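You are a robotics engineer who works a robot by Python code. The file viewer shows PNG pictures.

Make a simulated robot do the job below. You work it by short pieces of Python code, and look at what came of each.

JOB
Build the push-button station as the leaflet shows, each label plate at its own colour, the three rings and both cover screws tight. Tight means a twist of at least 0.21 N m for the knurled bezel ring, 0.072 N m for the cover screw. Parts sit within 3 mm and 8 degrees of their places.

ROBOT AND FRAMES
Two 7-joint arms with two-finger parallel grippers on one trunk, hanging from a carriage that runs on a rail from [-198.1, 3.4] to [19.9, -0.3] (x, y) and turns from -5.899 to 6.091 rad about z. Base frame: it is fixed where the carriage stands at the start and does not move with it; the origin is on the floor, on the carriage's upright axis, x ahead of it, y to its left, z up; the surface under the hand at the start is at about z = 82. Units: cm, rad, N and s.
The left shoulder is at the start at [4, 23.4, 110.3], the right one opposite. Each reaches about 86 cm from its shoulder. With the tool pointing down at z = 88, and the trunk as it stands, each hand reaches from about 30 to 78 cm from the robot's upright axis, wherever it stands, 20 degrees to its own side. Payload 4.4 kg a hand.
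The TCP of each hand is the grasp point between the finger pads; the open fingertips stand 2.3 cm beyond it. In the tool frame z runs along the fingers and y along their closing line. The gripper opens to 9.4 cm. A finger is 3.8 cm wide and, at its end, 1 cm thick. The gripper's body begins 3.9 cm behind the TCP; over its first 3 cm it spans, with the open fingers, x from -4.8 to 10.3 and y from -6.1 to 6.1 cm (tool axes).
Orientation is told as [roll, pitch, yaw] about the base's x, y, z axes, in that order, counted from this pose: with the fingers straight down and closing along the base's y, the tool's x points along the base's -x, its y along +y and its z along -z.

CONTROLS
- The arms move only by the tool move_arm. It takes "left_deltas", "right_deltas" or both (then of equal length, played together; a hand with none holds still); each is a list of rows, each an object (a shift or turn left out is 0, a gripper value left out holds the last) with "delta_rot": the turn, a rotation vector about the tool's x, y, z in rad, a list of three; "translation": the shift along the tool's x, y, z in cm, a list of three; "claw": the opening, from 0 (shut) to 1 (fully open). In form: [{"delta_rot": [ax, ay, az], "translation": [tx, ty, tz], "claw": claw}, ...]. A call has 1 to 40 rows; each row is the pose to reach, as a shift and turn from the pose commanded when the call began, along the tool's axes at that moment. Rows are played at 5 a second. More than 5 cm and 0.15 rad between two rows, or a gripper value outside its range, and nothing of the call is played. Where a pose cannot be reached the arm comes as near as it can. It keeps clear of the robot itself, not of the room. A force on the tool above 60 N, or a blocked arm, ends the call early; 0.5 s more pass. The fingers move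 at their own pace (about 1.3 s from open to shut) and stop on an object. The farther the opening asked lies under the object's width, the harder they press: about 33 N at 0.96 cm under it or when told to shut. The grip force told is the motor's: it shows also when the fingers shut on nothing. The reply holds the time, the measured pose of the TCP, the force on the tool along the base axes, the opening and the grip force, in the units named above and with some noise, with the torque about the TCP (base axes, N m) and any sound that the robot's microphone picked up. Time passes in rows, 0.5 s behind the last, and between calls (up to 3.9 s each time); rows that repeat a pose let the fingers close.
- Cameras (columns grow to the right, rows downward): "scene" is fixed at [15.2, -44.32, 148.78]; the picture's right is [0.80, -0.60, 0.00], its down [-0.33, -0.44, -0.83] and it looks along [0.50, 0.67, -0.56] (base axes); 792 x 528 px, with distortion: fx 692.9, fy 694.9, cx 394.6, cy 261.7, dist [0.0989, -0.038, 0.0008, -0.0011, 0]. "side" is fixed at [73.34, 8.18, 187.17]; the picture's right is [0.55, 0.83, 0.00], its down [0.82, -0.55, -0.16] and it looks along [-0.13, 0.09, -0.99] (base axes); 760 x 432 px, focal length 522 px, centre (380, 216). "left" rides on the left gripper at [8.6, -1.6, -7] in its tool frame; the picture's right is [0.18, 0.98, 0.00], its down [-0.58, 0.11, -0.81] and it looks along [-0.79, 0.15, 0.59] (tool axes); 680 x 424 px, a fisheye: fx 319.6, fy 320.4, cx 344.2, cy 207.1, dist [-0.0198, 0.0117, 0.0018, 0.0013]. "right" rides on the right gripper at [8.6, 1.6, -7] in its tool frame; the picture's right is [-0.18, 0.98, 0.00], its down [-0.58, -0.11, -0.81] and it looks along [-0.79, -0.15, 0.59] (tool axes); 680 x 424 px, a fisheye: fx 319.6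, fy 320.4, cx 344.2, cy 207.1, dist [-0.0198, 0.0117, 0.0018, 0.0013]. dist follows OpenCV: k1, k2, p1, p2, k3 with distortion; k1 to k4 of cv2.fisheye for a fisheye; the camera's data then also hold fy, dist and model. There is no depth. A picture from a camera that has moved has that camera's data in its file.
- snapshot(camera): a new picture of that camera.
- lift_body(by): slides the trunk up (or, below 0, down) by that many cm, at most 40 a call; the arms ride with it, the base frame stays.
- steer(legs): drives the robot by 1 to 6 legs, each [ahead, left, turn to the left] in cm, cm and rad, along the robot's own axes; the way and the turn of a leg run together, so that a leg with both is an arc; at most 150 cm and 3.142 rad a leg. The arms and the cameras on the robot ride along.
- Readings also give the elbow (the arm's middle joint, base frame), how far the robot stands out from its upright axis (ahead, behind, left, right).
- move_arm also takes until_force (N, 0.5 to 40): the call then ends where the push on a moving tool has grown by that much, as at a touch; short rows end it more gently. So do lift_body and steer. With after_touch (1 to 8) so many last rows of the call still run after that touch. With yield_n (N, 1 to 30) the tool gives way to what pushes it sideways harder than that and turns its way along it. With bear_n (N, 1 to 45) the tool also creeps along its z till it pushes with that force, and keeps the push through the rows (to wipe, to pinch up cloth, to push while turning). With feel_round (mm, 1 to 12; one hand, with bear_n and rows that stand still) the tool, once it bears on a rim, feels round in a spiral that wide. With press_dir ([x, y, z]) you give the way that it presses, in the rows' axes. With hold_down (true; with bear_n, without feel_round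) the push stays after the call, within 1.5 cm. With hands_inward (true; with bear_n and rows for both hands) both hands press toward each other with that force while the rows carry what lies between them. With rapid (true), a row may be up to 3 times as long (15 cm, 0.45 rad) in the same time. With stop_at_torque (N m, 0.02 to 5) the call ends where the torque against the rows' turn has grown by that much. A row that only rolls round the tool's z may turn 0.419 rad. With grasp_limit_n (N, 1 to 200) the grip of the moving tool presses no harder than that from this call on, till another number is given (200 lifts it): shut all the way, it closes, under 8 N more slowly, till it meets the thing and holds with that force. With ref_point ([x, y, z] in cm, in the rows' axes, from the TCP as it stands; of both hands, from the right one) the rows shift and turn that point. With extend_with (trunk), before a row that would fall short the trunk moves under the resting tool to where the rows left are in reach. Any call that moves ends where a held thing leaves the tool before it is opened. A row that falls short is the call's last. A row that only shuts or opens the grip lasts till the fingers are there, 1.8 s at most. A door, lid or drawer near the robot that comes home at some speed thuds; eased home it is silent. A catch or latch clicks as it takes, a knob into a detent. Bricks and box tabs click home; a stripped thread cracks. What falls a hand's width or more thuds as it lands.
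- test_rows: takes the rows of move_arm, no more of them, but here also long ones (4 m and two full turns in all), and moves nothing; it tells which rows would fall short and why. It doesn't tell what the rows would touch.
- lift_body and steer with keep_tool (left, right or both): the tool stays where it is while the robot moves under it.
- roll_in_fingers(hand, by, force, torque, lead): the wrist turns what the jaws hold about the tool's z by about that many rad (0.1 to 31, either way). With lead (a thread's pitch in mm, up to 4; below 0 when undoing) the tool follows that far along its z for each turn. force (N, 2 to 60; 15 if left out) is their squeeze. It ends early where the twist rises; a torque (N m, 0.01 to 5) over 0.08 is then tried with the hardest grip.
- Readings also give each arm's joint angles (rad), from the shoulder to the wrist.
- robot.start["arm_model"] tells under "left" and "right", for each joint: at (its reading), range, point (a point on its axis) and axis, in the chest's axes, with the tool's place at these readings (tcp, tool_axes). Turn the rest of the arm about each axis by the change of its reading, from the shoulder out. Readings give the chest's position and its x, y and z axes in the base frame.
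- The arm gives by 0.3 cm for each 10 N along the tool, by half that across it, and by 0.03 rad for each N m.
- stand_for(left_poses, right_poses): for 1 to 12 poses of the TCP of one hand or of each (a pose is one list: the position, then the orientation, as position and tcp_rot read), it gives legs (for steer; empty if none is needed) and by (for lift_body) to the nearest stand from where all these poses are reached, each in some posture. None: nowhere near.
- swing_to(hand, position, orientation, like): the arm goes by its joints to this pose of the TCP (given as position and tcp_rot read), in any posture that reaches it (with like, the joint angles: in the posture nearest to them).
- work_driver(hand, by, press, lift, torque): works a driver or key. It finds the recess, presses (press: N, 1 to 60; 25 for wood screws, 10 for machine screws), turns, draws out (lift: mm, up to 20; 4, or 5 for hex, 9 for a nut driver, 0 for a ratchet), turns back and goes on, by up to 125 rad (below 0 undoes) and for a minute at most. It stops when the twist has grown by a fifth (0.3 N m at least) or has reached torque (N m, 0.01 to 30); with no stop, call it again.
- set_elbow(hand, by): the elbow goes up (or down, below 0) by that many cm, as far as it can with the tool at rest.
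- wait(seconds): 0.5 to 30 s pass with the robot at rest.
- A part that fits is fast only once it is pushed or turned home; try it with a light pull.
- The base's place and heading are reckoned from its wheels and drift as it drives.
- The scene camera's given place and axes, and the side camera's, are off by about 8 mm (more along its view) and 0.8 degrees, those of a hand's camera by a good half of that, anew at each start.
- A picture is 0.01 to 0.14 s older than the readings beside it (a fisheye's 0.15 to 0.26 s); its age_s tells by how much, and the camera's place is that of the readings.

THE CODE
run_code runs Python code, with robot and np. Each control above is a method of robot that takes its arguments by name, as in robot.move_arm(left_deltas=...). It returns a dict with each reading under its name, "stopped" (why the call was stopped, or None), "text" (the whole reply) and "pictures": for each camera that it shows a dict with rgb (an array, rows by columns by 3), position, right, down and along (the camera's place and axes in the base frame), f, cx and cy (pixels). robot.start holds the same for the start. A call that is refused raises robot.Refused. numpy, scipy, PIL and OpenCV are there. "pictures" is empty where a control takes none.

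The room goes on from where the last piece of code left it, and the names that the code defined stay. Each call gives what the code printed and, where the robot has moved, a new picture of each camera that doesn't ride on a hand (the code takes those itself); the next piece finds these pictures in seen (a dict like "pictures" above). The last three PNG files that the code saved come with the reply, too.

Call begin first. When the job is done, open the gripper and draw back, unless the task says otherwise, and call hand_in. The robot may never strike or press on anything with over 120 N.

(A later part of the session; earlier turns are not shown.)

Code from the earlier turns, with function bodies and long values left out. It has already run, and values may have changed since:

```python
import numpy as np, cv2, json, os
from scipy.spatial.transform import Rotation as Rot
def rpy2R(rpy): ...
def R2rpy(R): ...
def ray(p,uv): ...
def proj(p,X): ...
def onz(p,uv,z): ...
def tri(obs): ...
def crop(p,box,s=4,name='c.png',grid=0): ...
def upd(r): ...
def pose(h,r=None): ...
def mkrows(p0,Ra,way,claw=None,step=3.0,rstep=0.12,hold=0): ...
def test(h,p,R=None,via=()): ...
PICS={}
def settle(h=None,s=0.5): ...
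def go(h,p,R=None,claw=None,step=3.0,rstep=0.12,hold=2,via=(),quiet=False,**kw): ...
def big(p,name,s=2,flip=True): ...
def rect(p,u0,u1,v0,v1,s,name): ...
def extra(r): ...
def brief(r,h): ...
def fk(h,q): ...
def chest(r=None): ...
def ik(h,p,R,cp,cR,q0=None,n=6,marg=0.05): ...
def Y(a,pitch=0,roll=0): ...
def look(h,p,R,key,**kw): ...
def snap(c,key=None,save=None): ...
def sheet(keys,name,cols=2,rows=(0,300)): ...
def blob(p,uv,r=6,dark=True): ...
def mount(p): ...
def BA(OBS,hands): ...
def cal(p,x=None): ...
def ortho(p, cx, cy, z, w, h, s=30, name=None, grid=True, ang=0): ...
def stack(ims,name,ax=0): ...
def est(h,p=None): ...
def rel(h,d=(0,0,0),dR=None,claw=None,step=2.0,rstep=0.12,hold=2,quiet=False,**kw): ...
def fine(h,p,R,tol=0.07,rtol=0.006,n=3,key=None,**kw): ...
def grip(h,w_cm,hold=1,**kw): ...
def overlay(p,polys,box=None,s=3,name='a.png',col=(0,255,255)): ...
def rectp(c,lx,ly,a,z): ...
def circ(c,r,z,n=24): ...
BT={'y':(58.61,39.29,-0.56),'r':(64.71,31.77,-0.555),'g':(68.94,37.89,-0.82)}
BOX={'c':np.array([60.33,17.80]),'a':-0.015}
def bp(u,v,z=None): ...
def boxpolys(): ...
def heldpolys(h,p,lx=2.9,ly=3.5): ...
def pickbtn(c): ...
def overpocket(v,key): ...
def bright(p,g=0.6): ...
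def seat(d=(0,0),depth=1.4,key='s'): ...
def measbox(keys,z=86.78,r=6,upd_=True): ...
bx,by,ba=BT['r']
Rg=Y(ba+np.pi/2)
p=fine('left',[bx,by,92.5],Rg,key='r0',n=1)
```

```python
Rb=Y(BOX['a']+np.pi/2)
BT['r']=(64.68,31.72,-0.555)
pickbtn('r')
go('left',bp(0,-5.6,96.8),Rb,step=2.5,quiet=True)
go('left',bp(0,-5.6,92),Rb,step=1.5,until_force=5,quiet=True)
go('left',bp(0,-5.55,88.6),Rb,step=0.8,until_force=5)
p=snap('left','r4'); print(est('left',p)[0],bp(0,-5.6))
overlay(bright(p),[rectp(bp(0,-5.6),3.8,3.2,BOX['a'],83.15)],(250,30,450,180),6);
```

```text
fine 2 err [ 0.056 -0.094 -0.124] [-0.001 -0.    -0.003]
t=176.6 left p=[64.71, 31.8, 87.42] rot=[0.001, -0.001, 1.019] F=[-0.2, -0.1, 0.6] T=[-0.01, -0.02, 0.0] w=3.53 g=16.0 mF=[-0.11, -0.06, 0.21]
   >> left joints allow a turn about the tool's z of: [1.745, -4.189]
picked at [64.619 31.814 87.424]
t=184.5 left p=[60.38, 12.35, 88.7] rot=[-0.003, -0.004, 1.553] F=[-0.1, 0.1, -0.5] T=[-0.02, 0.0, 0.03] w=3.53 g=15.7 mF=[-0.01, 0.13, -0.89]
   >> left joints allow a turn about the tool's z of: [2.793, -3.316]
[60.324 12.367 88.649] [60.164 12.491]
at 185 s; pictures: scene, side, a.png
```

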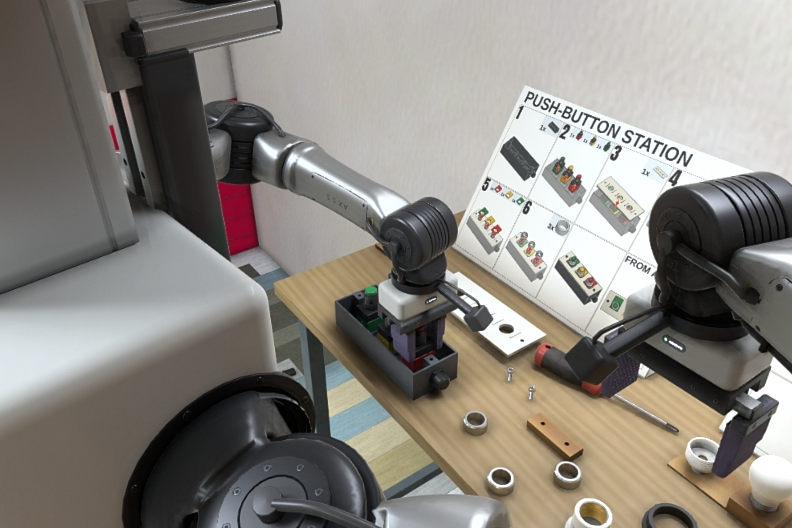

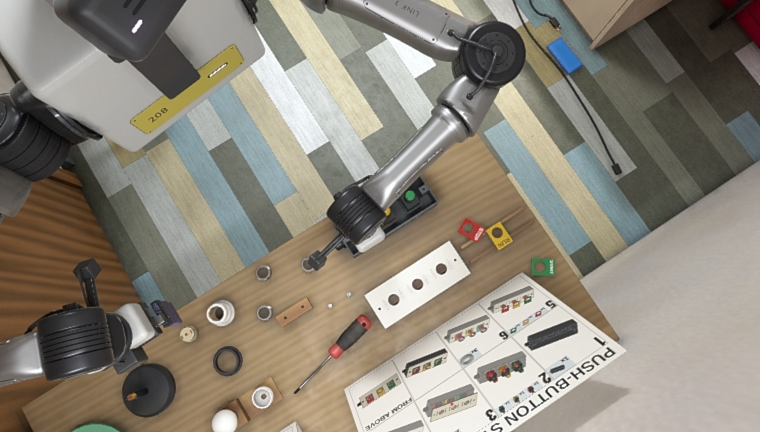

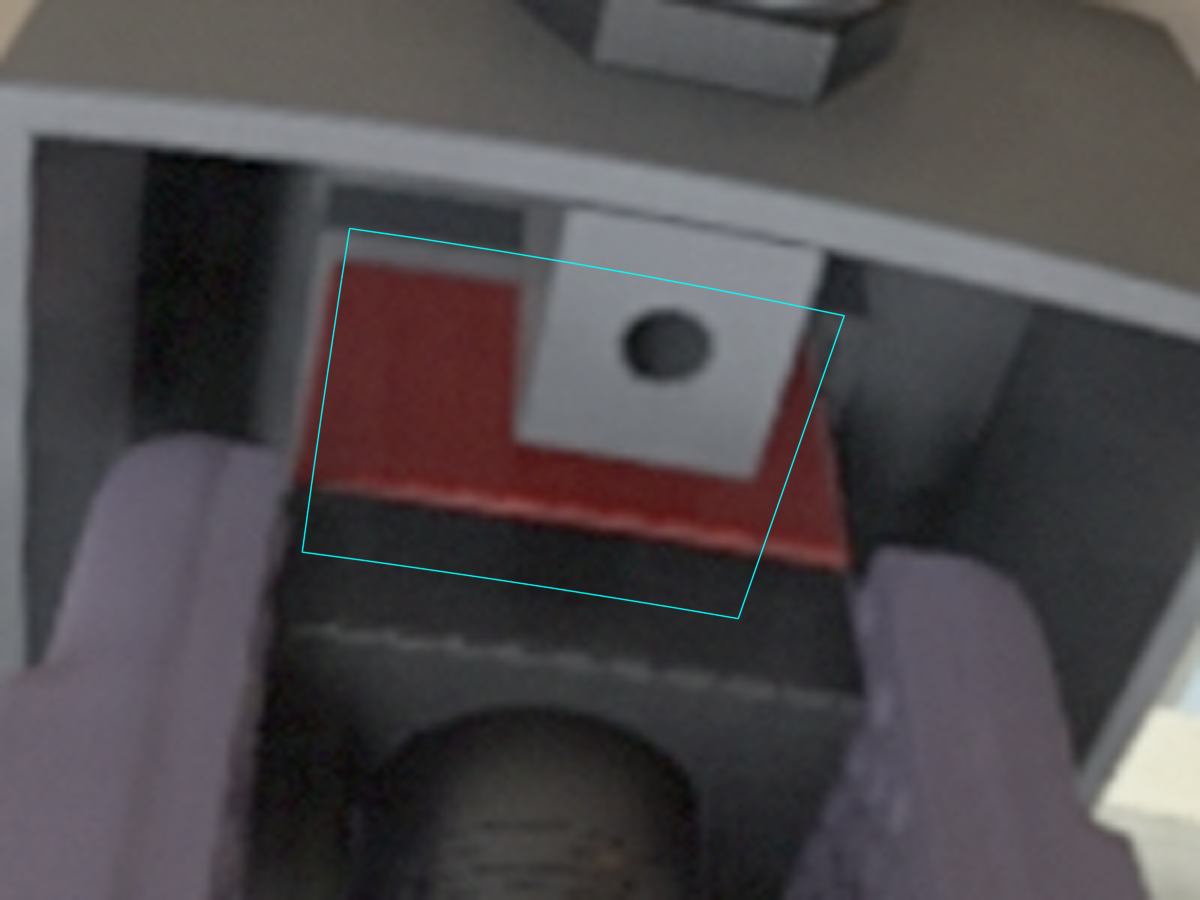

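```python
r=rel('left',(-0.18,0.3,0.03),hold=3,step=0.2)
p=snap('left','r5'); overlay(bright(p),[],(250,30,450,180),5,'b.png')
seat((0,0),1.3);
```

```text
t=185.6 left p=[60.08, 12.7, 88.63] rot=[-0.003, -0.004, 1.553] F=[-0.7, 0.2, 0.4] T=[0.02, 0.0, 0.04] w=3.53 g=16.1 mF=[-0.04, 0.02, 0.01]
   >> left joints allow a turn about the tool's z of: [2.793, -3.316]
t=186.9 left p=[60.1, 12.8, 88.33] rot=[-0.003, -0.004, 1.553] F=[-0.3, -0.6, 0.2] T=[-0.04, 0.02, 0.01] w=3.53 g=15.7
   >> left joints allow a turn about the tool's z of: [2.793, -3.316] | stopped in row 4 (left hand): the force on the tool changed by as much as was asked; the commanded pose now lies on the row's line, as far along as the tool got
[60.138 12.764 88.39 ]
at 187 s; pictures: scene, side, b.png, a.png
```

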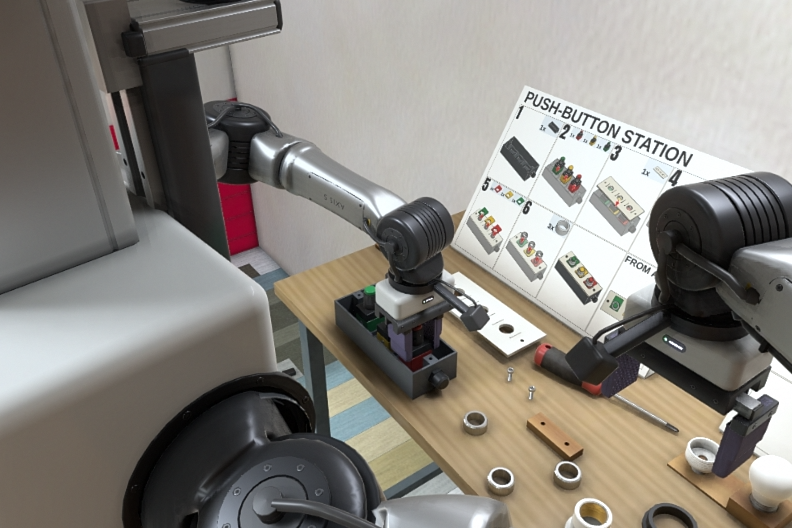

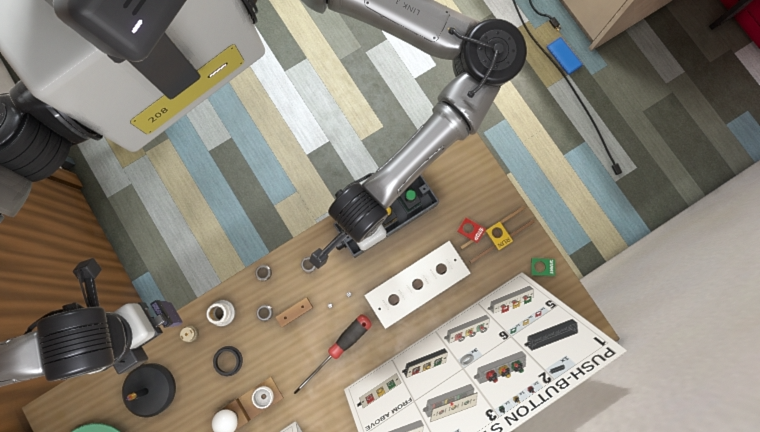

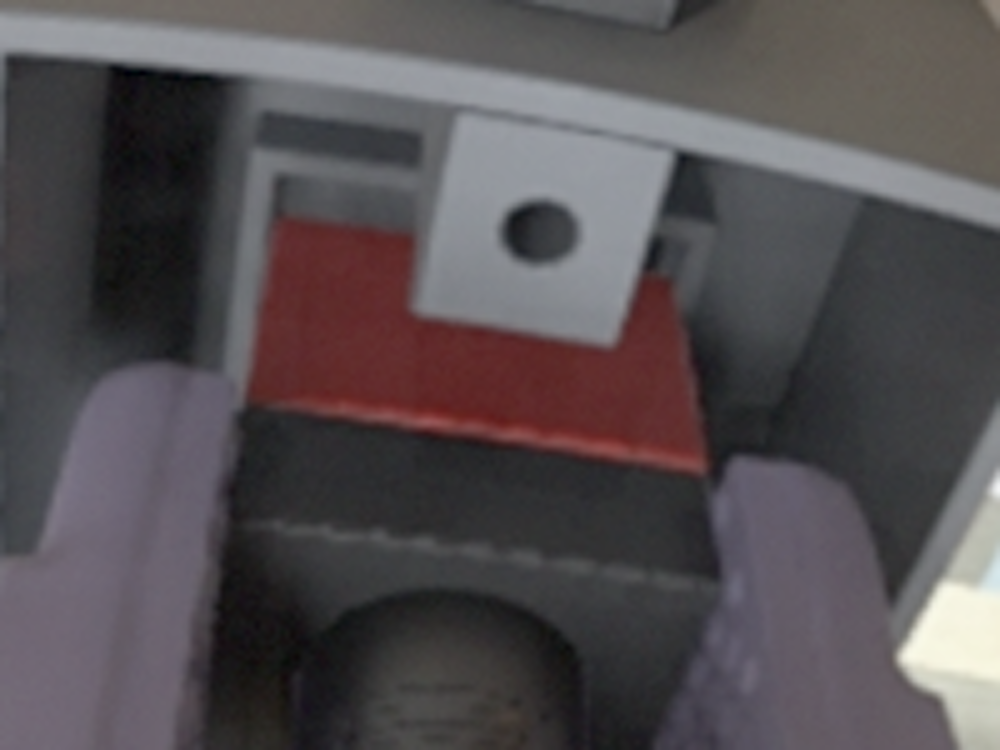

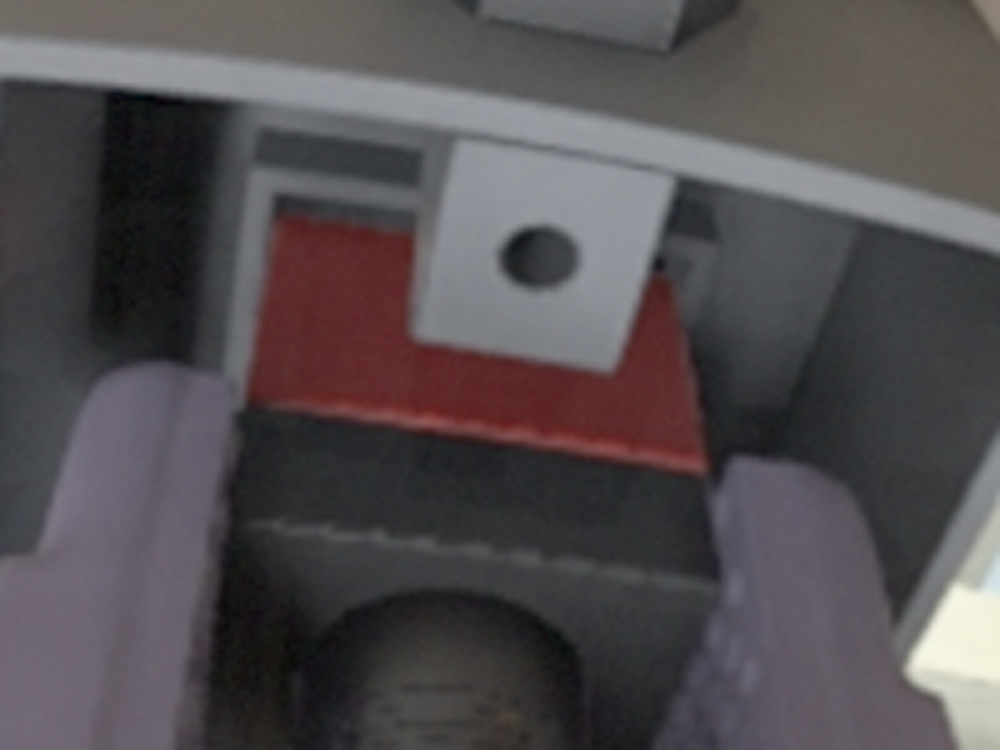

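```python
r=rel('left',(-0.06,-0.13,0.1),hold=2)
seat((0,0),1.1);
```

```text
t=187.6 left p=[60.1, 12.74, 88.47] rot=[-0.003, -0.004, 1.553] F=[0.6, 0.1, -0.8] T=[0.0, 0.0, -0.02] w=3.53 g=15.7 mF=[-0.15, 0.06, -0.6]
   >> left joints allow a turn about the tool's z of: [2.793, -3.316]
t=190.2 left p=[60.15, 12.52, 87.79] rot=[-0.003, -0.002, 1.553] F=[0.3, -0.2, 0.7] T=[0.0, 0.03, 0.0] w=3.53 g=15.8
   >> left joints allow a turn about the tool's z of: [2.793, -3.316] | stopped in row 10 (left hand): the force on the tool changed by as much as was asked; the commanded pose now lies on the row's line, as far along as the tool got
[60.078 12.535 87.742]
at 190 s; pictures: scene, side, a.png
```

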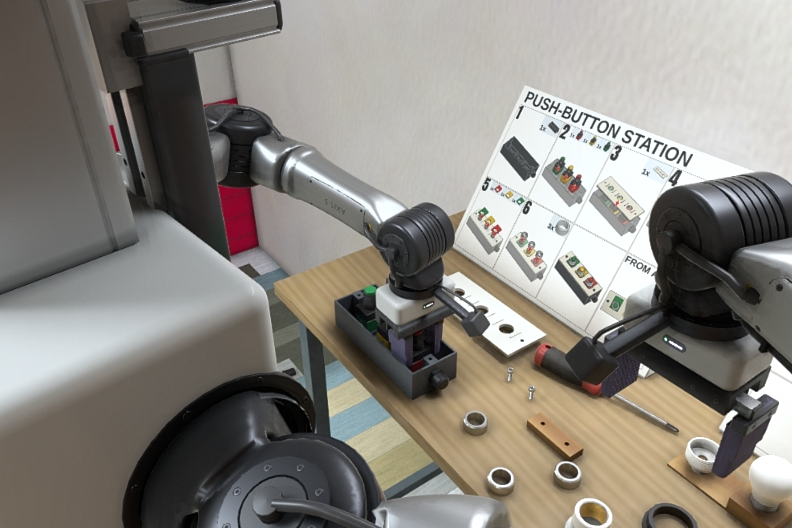

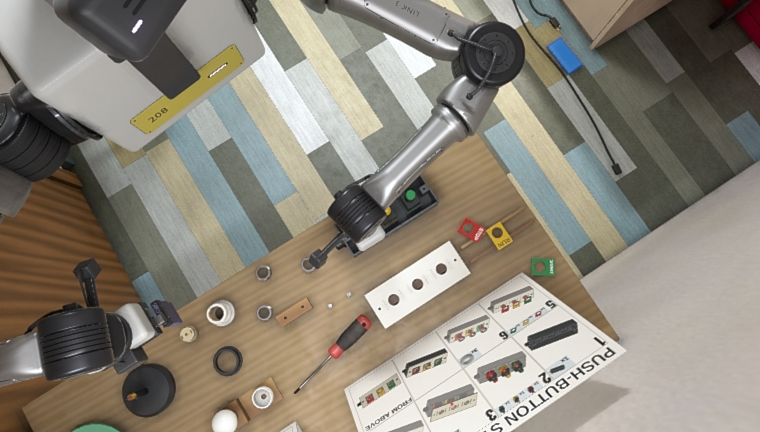

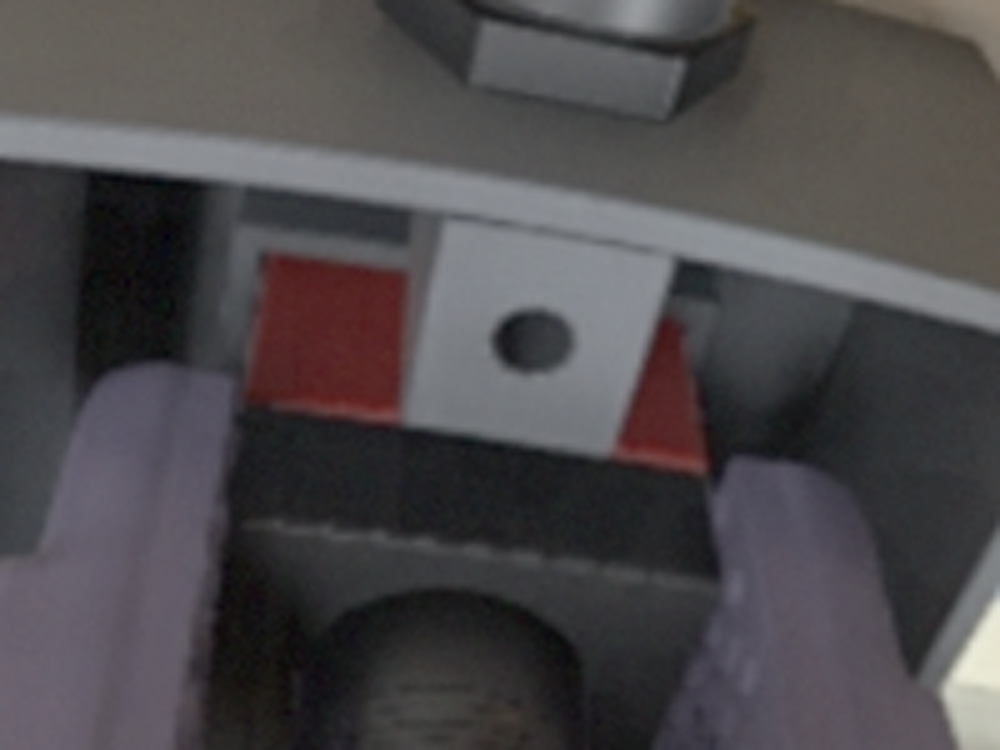

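```python
r=rel('left',(0,0,-0.6),step=0.1,until_force=8,hold=0)
grip('left',4.2)
rel('left',(0,0,7),step=1.5,quiet=True)
look('left',[60.2,13,96.5],Rb,'F0',claw=1.0)
look('left',[59,17.5,97],Y(0.15,0.15),'F1')
look('left',[60,16.5,97],Y(-0.1,0.2),'F2')
measbox(['F1','F2'])
polys=boxpolys()[3:]+[circ(bp(0,v),1.1,86.75) for v in(5.6,0,-5.6)]+[circ(bp(0,v),0.9,89.7) for v in(5.6,0,-5.6)]
overlay(bright(PICS['F1']),polys,(140,0,580,200),3,'a.png')
overlay(bright(PICS['F0']),polys,(220,0,460,260),4,'b.png');
```

```text
t=191.8 left p=[60.0, 12.48, 87.69] rot=[-0.003, -0.002, 1.553] F=[0.7, -0.6, 0.3] T=[0.03, -0.04, -0.01] w=3.53 g=15.9
   >> left joints allow a turn about the tool's z of: [2.793, -3.316] | stopped in row 6 (left hand): the force on the tool changed by as much as was asked; the commanded pose now lies on the row's line, as far along as the tool got
t=192.5 left p=[59.99, 12.49, 87.68] rot=[-0.003, -0.002, 1.553] F=[1.1, 0.0, 0.3] T=[-0.02, -0.01, -0.04] w=4.24 g=0.0 mF=[0.16, -0.09, 0.44]
   >> left joints allow a turn about the tool's z of: [2.793, -3.316]
F1 [60.13 18.1 ] -0.0227 len 17.77
F2 [60.117 18.071] -0.0234 len 17.8
at 201 s; pictures: scene, side, a.png, b.png
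```

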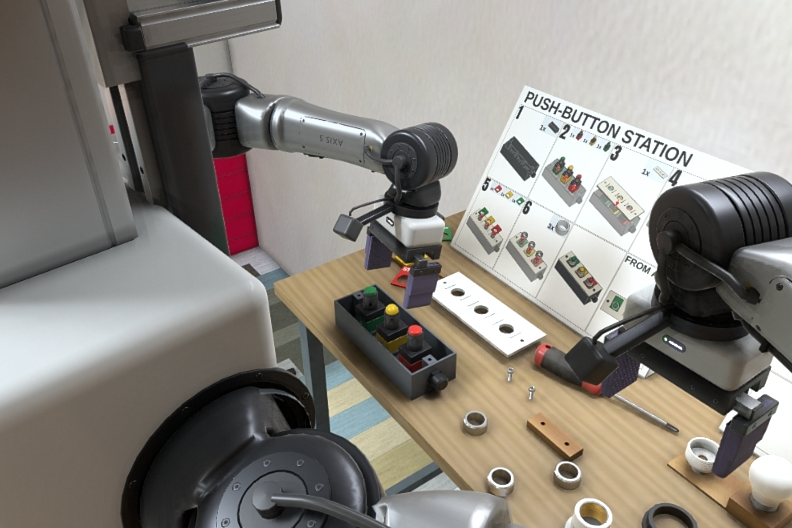

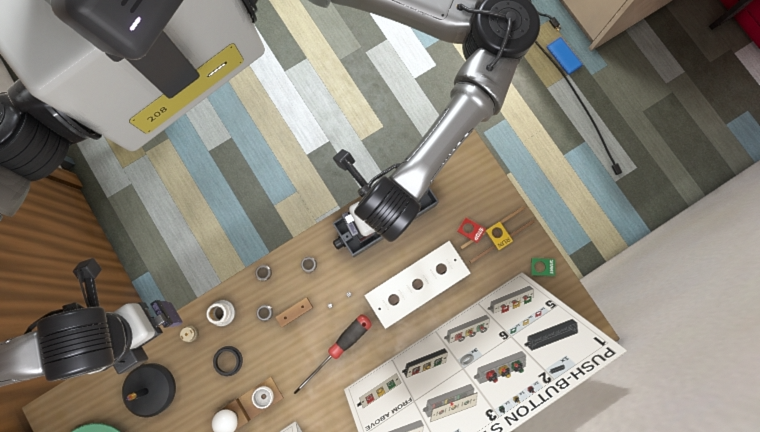

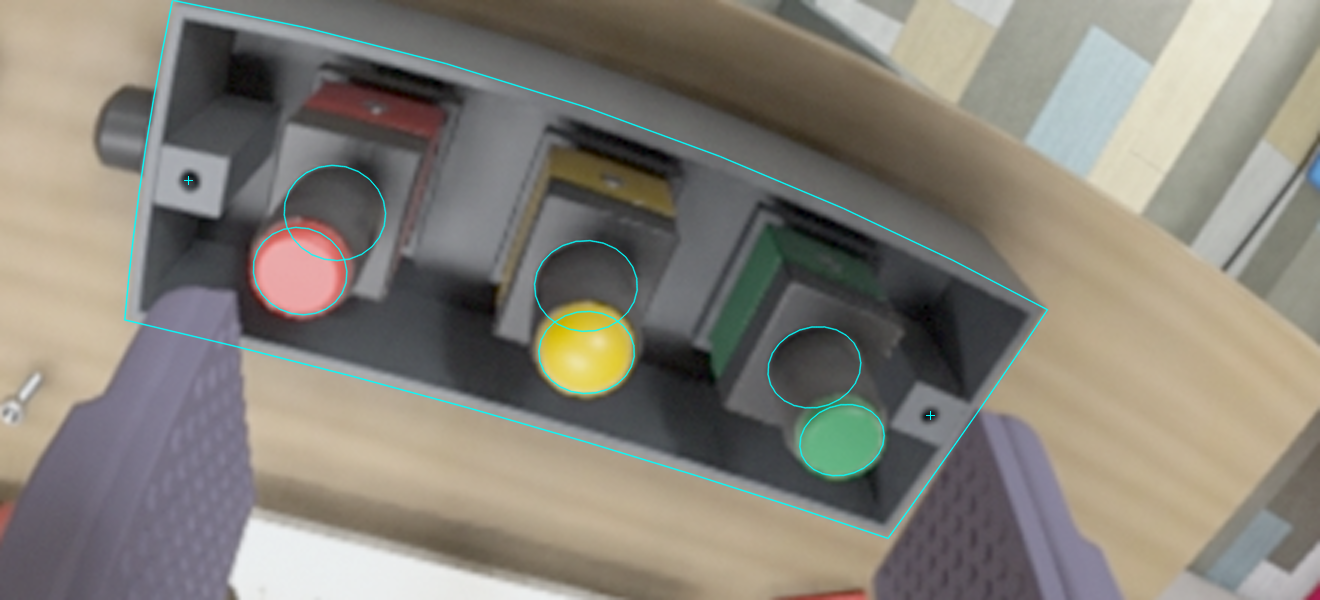

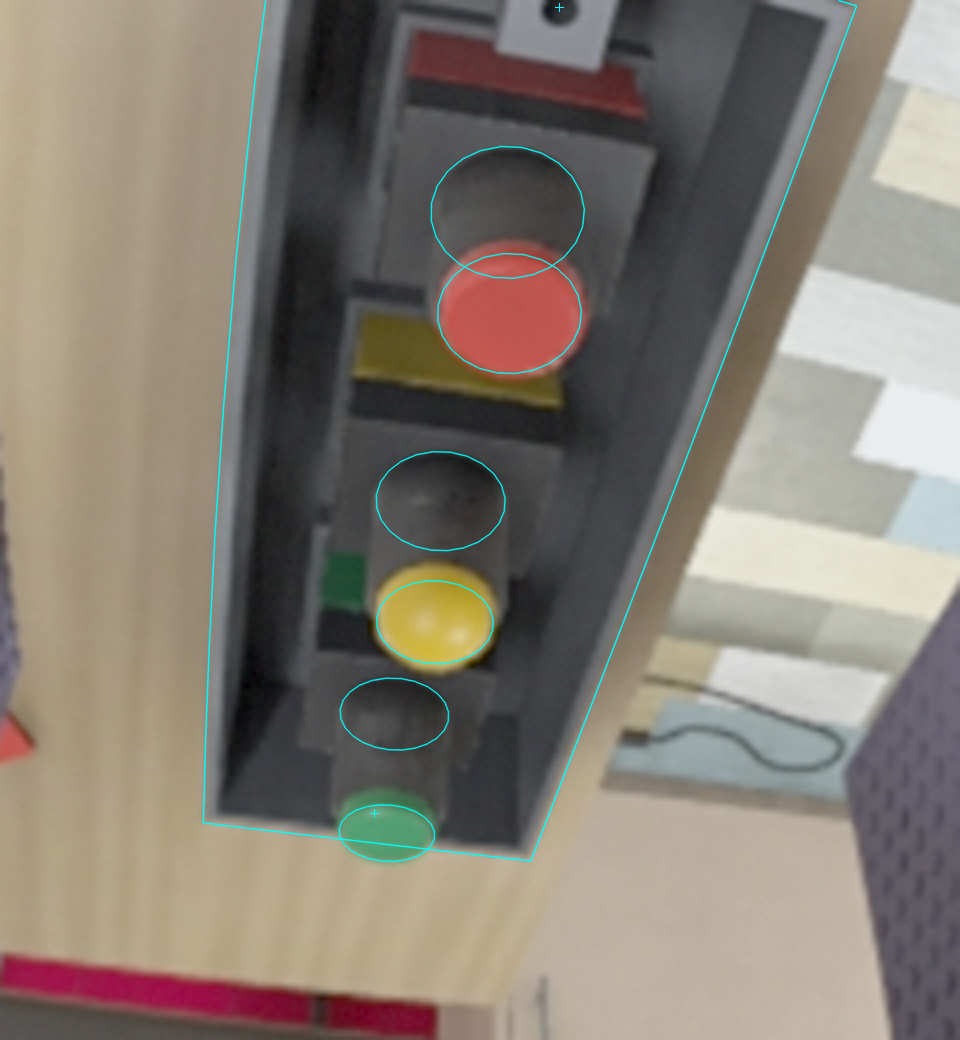

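```python
go('left',[65.5,35,90],Y(1.0),claw=0.3,via=[([64,33,97],Y(1.0))],quiet=True)
go('left',[65.5,35,85.2],Y(1.0),step=1.0,until_force=4,quiet=True)
r=rel('left',(0,0,-1.5),step=0.1,until_force=3,hold=0); print(est('left')[0])
rel('left',(0,0,0.4),quiet=True)
r=rel('left',(0,0,-0.9),step=0.1,until_force=3,hold=0); print(est('left')[0])
go('left',[65.5,35,96],Y(1.0),quiet=True)
CV={'c':np.array([75.18,15.70]),'a':-0.019}
Rc=Y(CV['a']+np.pi/2)
go('left',np.r_[CV['c'],95],Rc,claw=1.0,quiet=True)
go('left',np.r_[CV['c'],89],Rc)
def covpolys(c,a,z):
    ca,sa=np.cos(a),np.sin(a); f=lambda v:(c[0]-sa*v,c[1]+ca*v)
    return [rectp(c,7.6,20,a,z)]+[circ(f(v),1.13,z) for v in(5.6,0,-5.6)]+[[[*f(v),z]] for v in(8.9,-8.9)]
p=snap('left','cv0'); print(est('left',p)[0])
overlay(p,covpolys(CV['c'],CV['a'],84.03),(130,0,570,260),3);
```

```text
t=208.9 left p=[65.3, 35.14, 84.35] rot=[0.002, 0.0, 0.998] F=[-1.1, -0.6, 0.8] T=[0.01, -0.01, -0.02] w=2.78 g=0.0
   >> left joints allow a turn about the tool's z of: [1.571, -4.363] | stopped in row 11 (left hand): the force on the tool changed by as much as was asked; the commanded pose now lies on the row's line, as far along as the tool got
[65.365 35.081 84.338]
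t=211.8 left p=[65.44, 35.06, 84.36] rot=[0.002, 0.0, 0.998] F=[-0.4, -0.2, 0.3] T=[-0.01, -0.01, -0.01] w=2.78 g=0.1
   >> left joints allow a turn about the tool's z of: [1.571, -4.363] | stopped in row 8 (left hand): the force on the tool changed by as much as was asked; the commanded pose now lies on the row's line, as far along as the tool got
[65.424 35.013 84.314]
t=216.1 left p=[75.19, 15.96, 89.09] rot=[-0.005, 0.0, 1.556] F=[-0.6, 0.1, -0.2] T=[0.04, 0.0, 0.0] w=9.39 g=0.0 mF=[0.12, -0.32, -0.49]
   >> left joints allow a turn about the tool's z of: [2.269, -3.665]
[75.244 15.937 89.126]
at 216 s; pictures: scene, side, a.png
```

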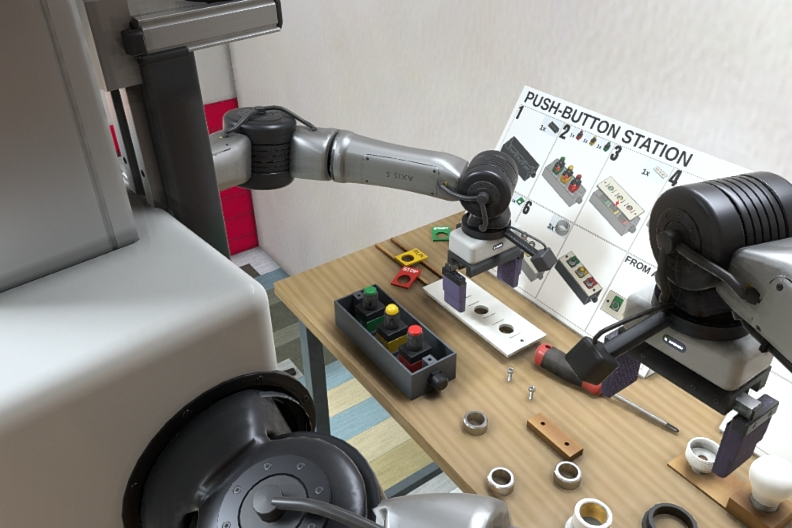

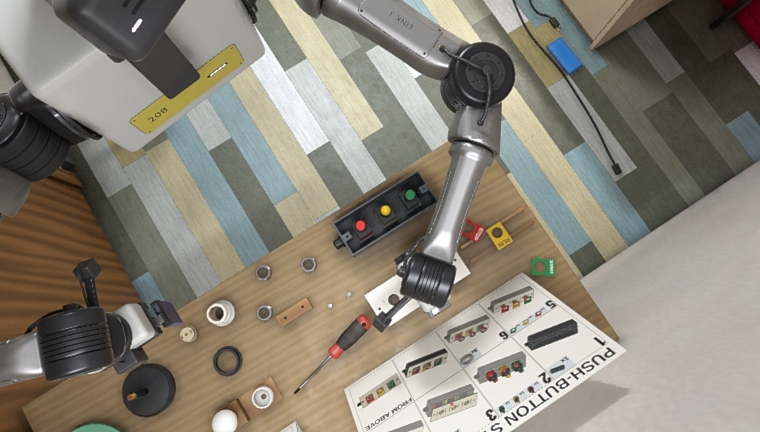

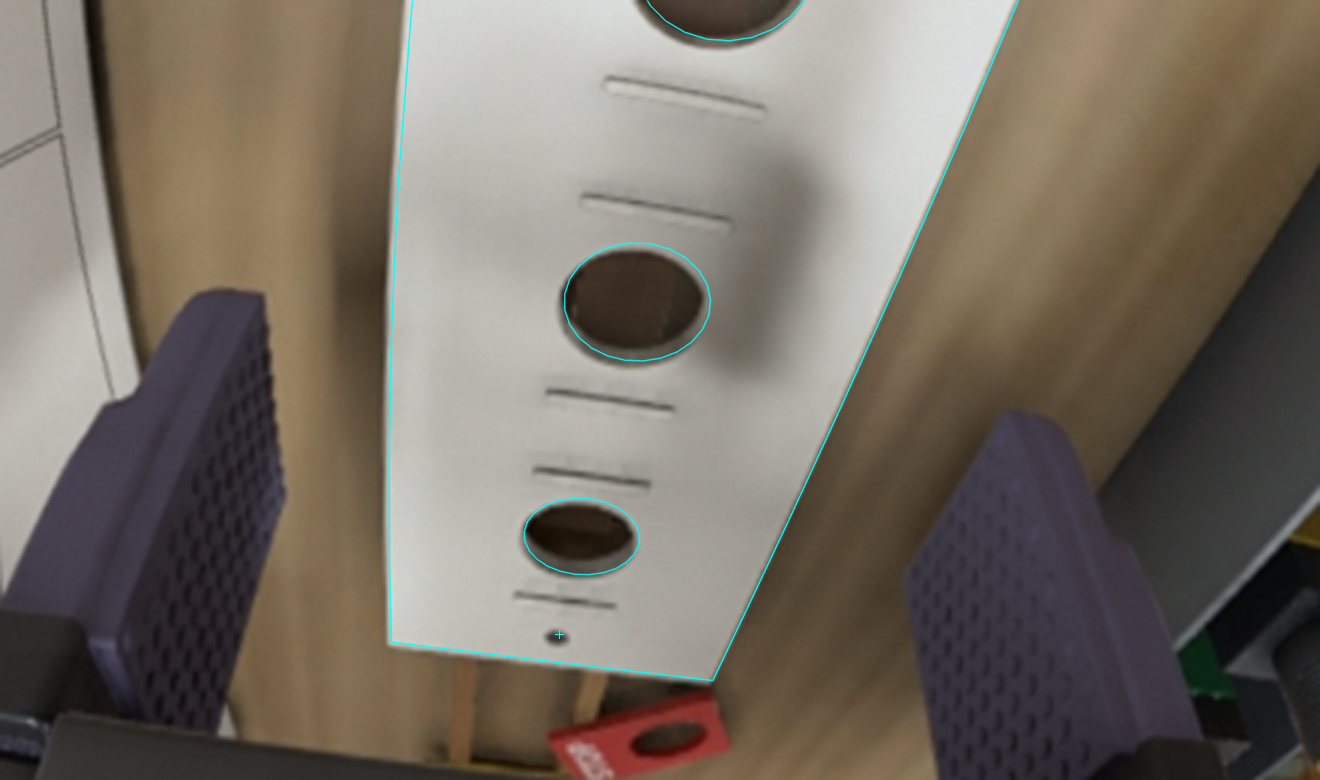

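```python
go('left',np.r_[CV['c']+[0.03,0.05],85.65],Rc,step=1.0,until_force=5)
fine('left',np.r_[CV['c']+[0.03,0.05],85.65],Rc,n=1,tol=0.12,rtol=0.008)
grip('left',0,grasp_limit_n=20,hold=2)
p=snap('left','cv1'); t1,R1=est('left',p); print(t1)
rel('left',(0,0,3),step=0.6)
p=snap('left','cv2')
a=overlay(PICS['cv1'],covpolys(CV['c'],CV['a'],84.03),(130,0,570,260),2.5,None)
b=overlay(p,[],(130,0,570,260),2.5,None); stack([a,b],'a.png')
```

```text
t=218.0 left p=[75.15, 15.41, 85.51] rot=[0.002, 0.006, 1.547] F=[0.6, -0.3, 0.2] T=[0.02, 0.0, -0.01] w=9.39 g=0.0 mF=[0.03, 0.07, -0.3]
   >> left joints allow a turn about the tool's z of: [2.269, -3.665]
fine 1 err [ 0.004  0.007 -0.048] [-0.005 -0.003 -0.003]
t=220.7 left p=[75.25, 15.72, 85.71] rot=[0.003, -0.005, 1.556] F=[0.1, 0.2, -0.9] T=[-0.01, -0.02, 0.01] w=7.52 g=17.9 mF=[-0.09, 0.04, 0.04]
   >> left joints allow a turn about the tool's z of: [2.269, -3.665]
[75.196 15.738 85.688]
t=222.2 left p=[75.32, 15.86, 88.74] rot=[0.003, -0.005, 1.556] F=[0.4, -0.2, -1.3] T=[0.02, 0.02, 0.01] w=7.52 g=17.3 mF=[-0.15, -0.23, -0.82]
   >> left joints allow a turn about the tool's z of: [2.269, -3.665]
at 222 s; pictures: scene, side, a.png
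```

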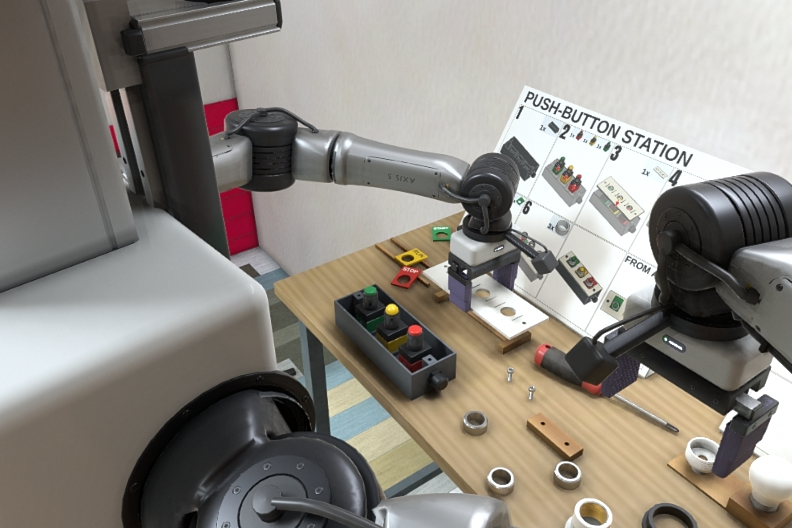

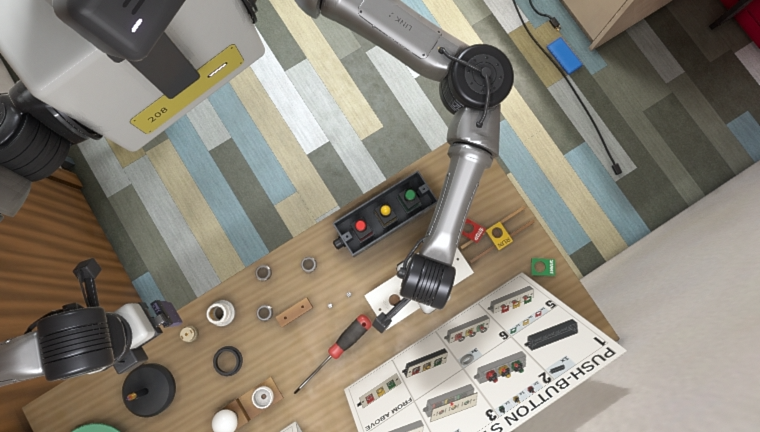

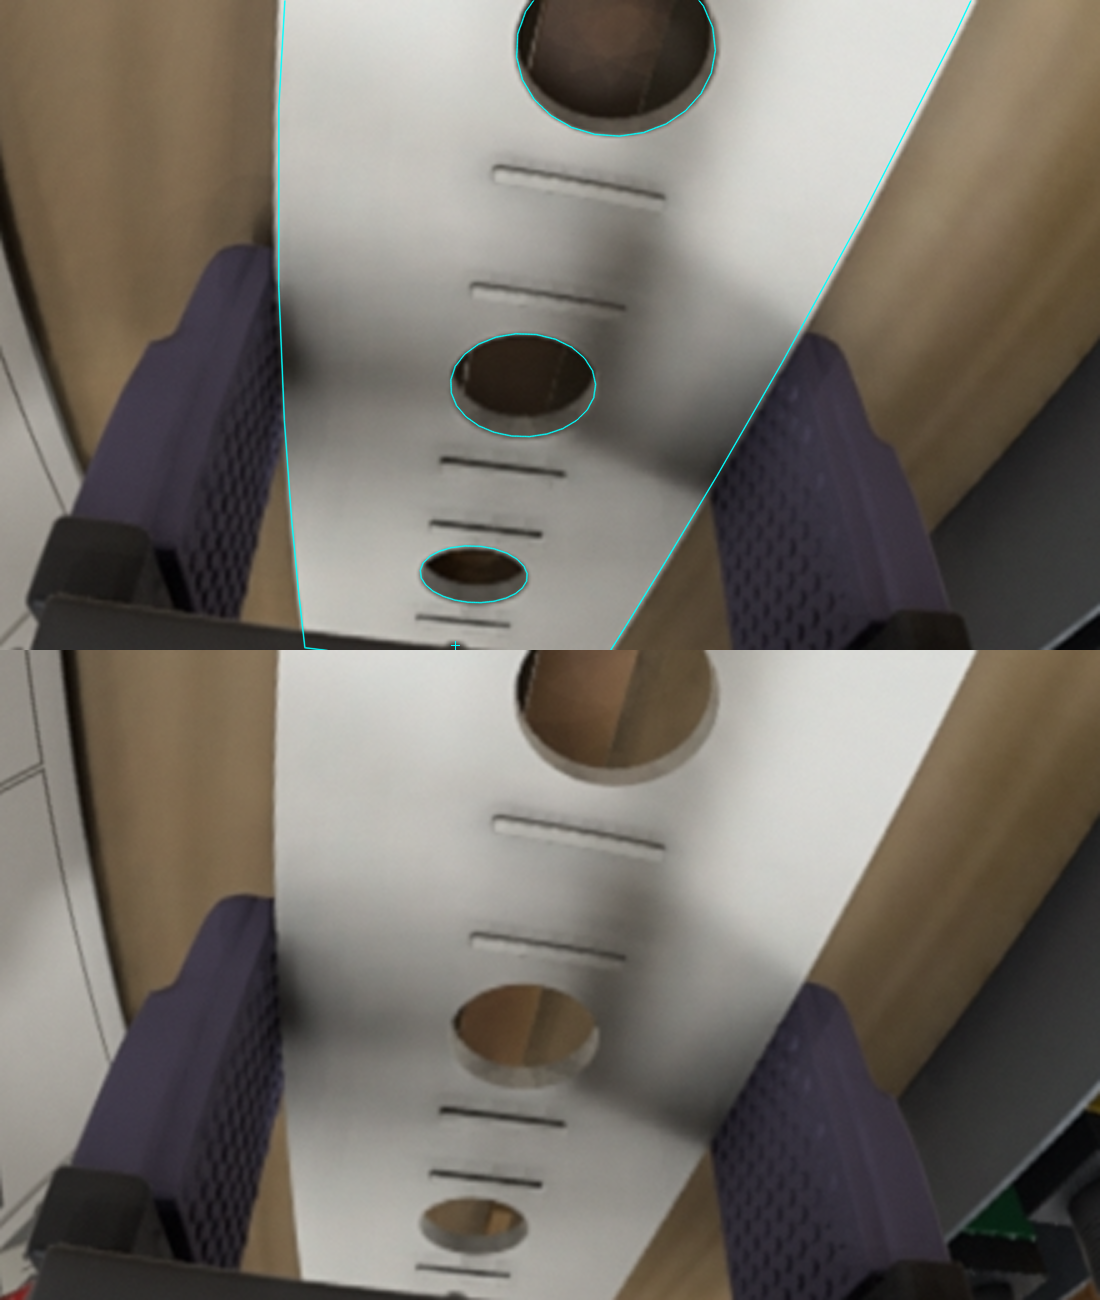

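```python
dRz=Rot.from_euler('z',BOX['a']-CV['a']).as_matrix()
Rcv=dRz@R1; off=dRz@(t1-np.r_[CV['c'],84.03])   # TCP minus cover top centre
print(off)
def cvT(ztop): return bp(0,0,ztop)+off
go('left',np.r_[CV['c'],94.5],Rcv,quiet=True,step=2,hold=0)
go('left',cvT(92.8),Rcv,step=2,quiet=True)
go('left',cvT(90.6),Rcv,step=0.6,until_force=3)
p=fine('left',cvT(90.6),Rcv,n=2,tol=0.1,rtol=0.006,key='cv3')
polys=[circ(bp(0,v),0.9,89.7) for v in(5.6,0,-5.6)]
overlay(p,polys,(250,0,450,260),4);
```

```text
[0.016 0.038 1.658]
t=226.9 left p=[60.37, 18.38, 92.11] rot=[0.002, -0.003, 1.547] F=[0.8, 0.1, -1.1] T=[-0.02, -0.02, 0.0] w=7.52 g=17.6 mF=[-0.64, 0.51, -1.07]
   >> left joints allow a turn about the tool's z of: [2.618, -3.316]
fine 2 err [ 0.095  0.05  -0.04 ] [ 0.008 -0.001  0.003]
at 229 s; pictures: scene, side, a.png
```

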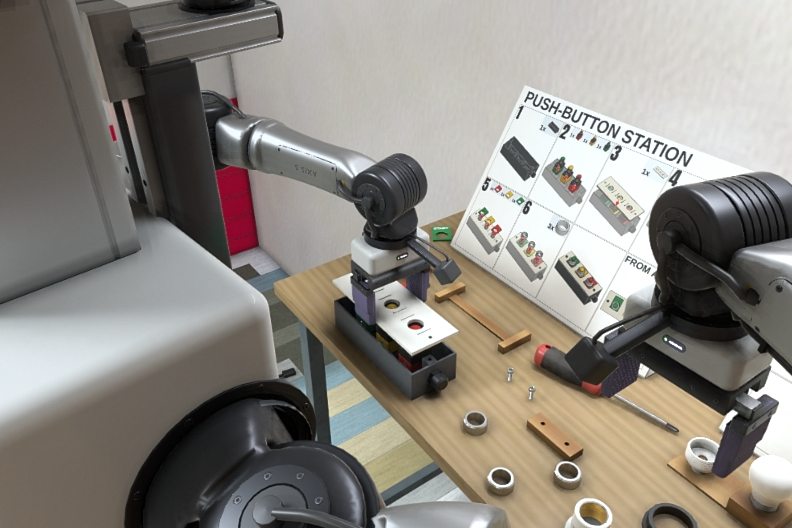

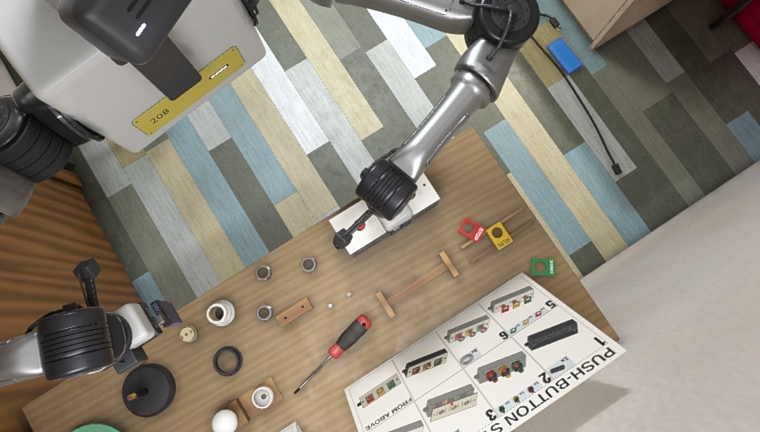

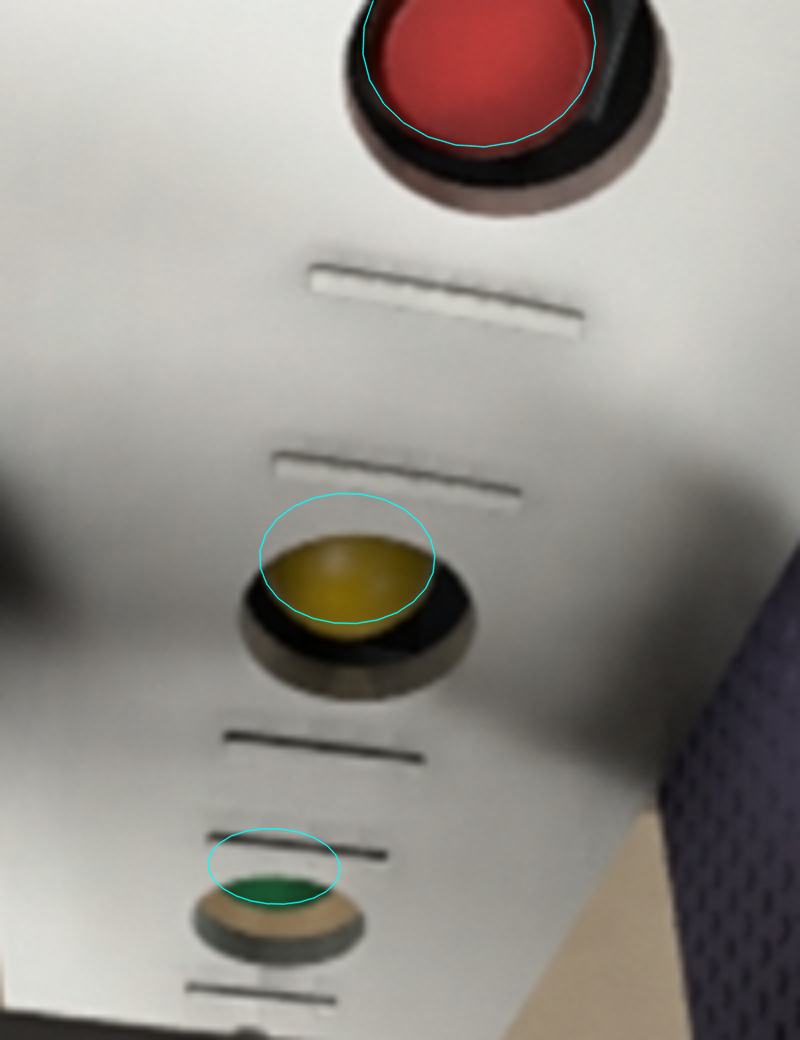

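```python
p0,Ra=pose('left')
r=go('left',p0+[0.04,0.04,-0.8],Ra,step=0.15,until_force=3,hold=2)
p=snap('left','cv4'); t=est('left',p)[0]; print(t-off)
overlay(p,[],(250,0,450,260),4);
```

```text
t=230.5 left p=[60.06, 18.26, 91.53] rot=[0.005, 0.003, 1.549] F=[0.3, -0.3, -0.3] T=[-0.02, 0.01, -0.03] w=7.52 g=17.1 mF=[0.5, -0.05, -0.66]
   >> left joints allow a turn about the tool's z of: [2.618, -3.316]
[60.044 18.144 89.838]
at 231 s; pictures: scene, side, a.png
```

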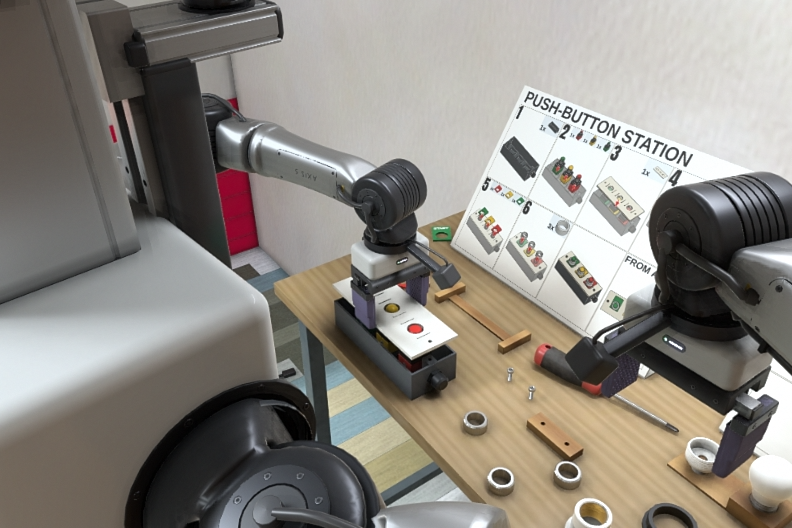

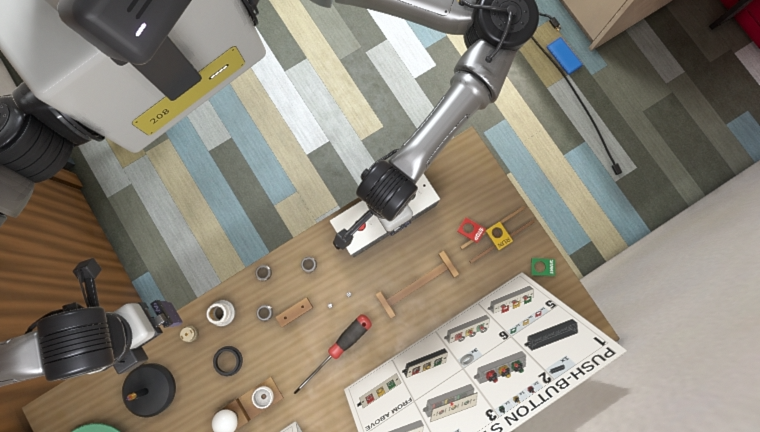

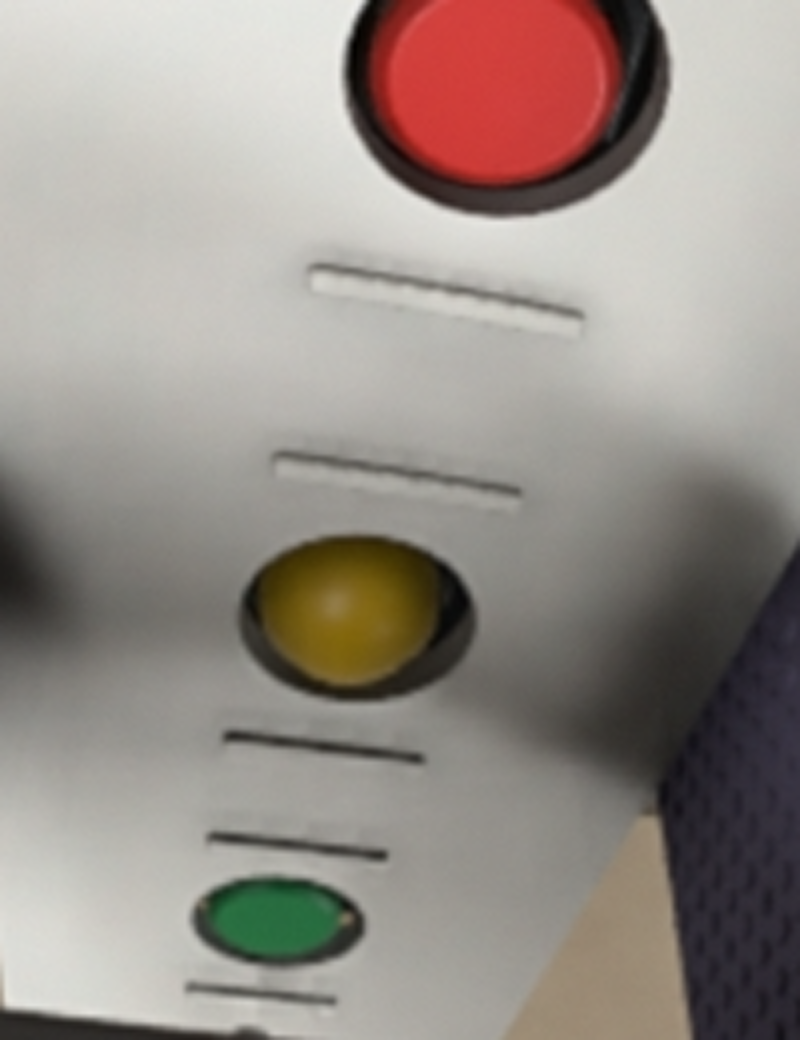

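```python
p0,Ra=pose('left')
d=np.array([0.07,0.05,0])
r=go('left',p0+d+[0,0,-2.9],Ra,via=[(p0+d,Ra)],step=0.12,until_force=3,hold=0)
p=snap('left','cv5'); t=est('left',p)[0]; print(t-off)
overlay(p,[],(200,0,500,260),3);
```

```text
t=236.3 left p=[60.16, 18.31, 88.92] rot=[0.006, 0.0, 1.549] F=[0.2, -0.2, 0.3] T=[0.04, -0.01, 0.0] w=7.52 g=17.2
   >> left joints allow a turn about the tool's z of: [2.618, -3.316] | stopped in row 26 (left hand): the force on the tool changed by as much as was asked; the commanded pose now lies on the row's line, as far along as the tool got
[60.135 18.252 87.27 ]
at 236 s; pictures: scene, side, a.png
```

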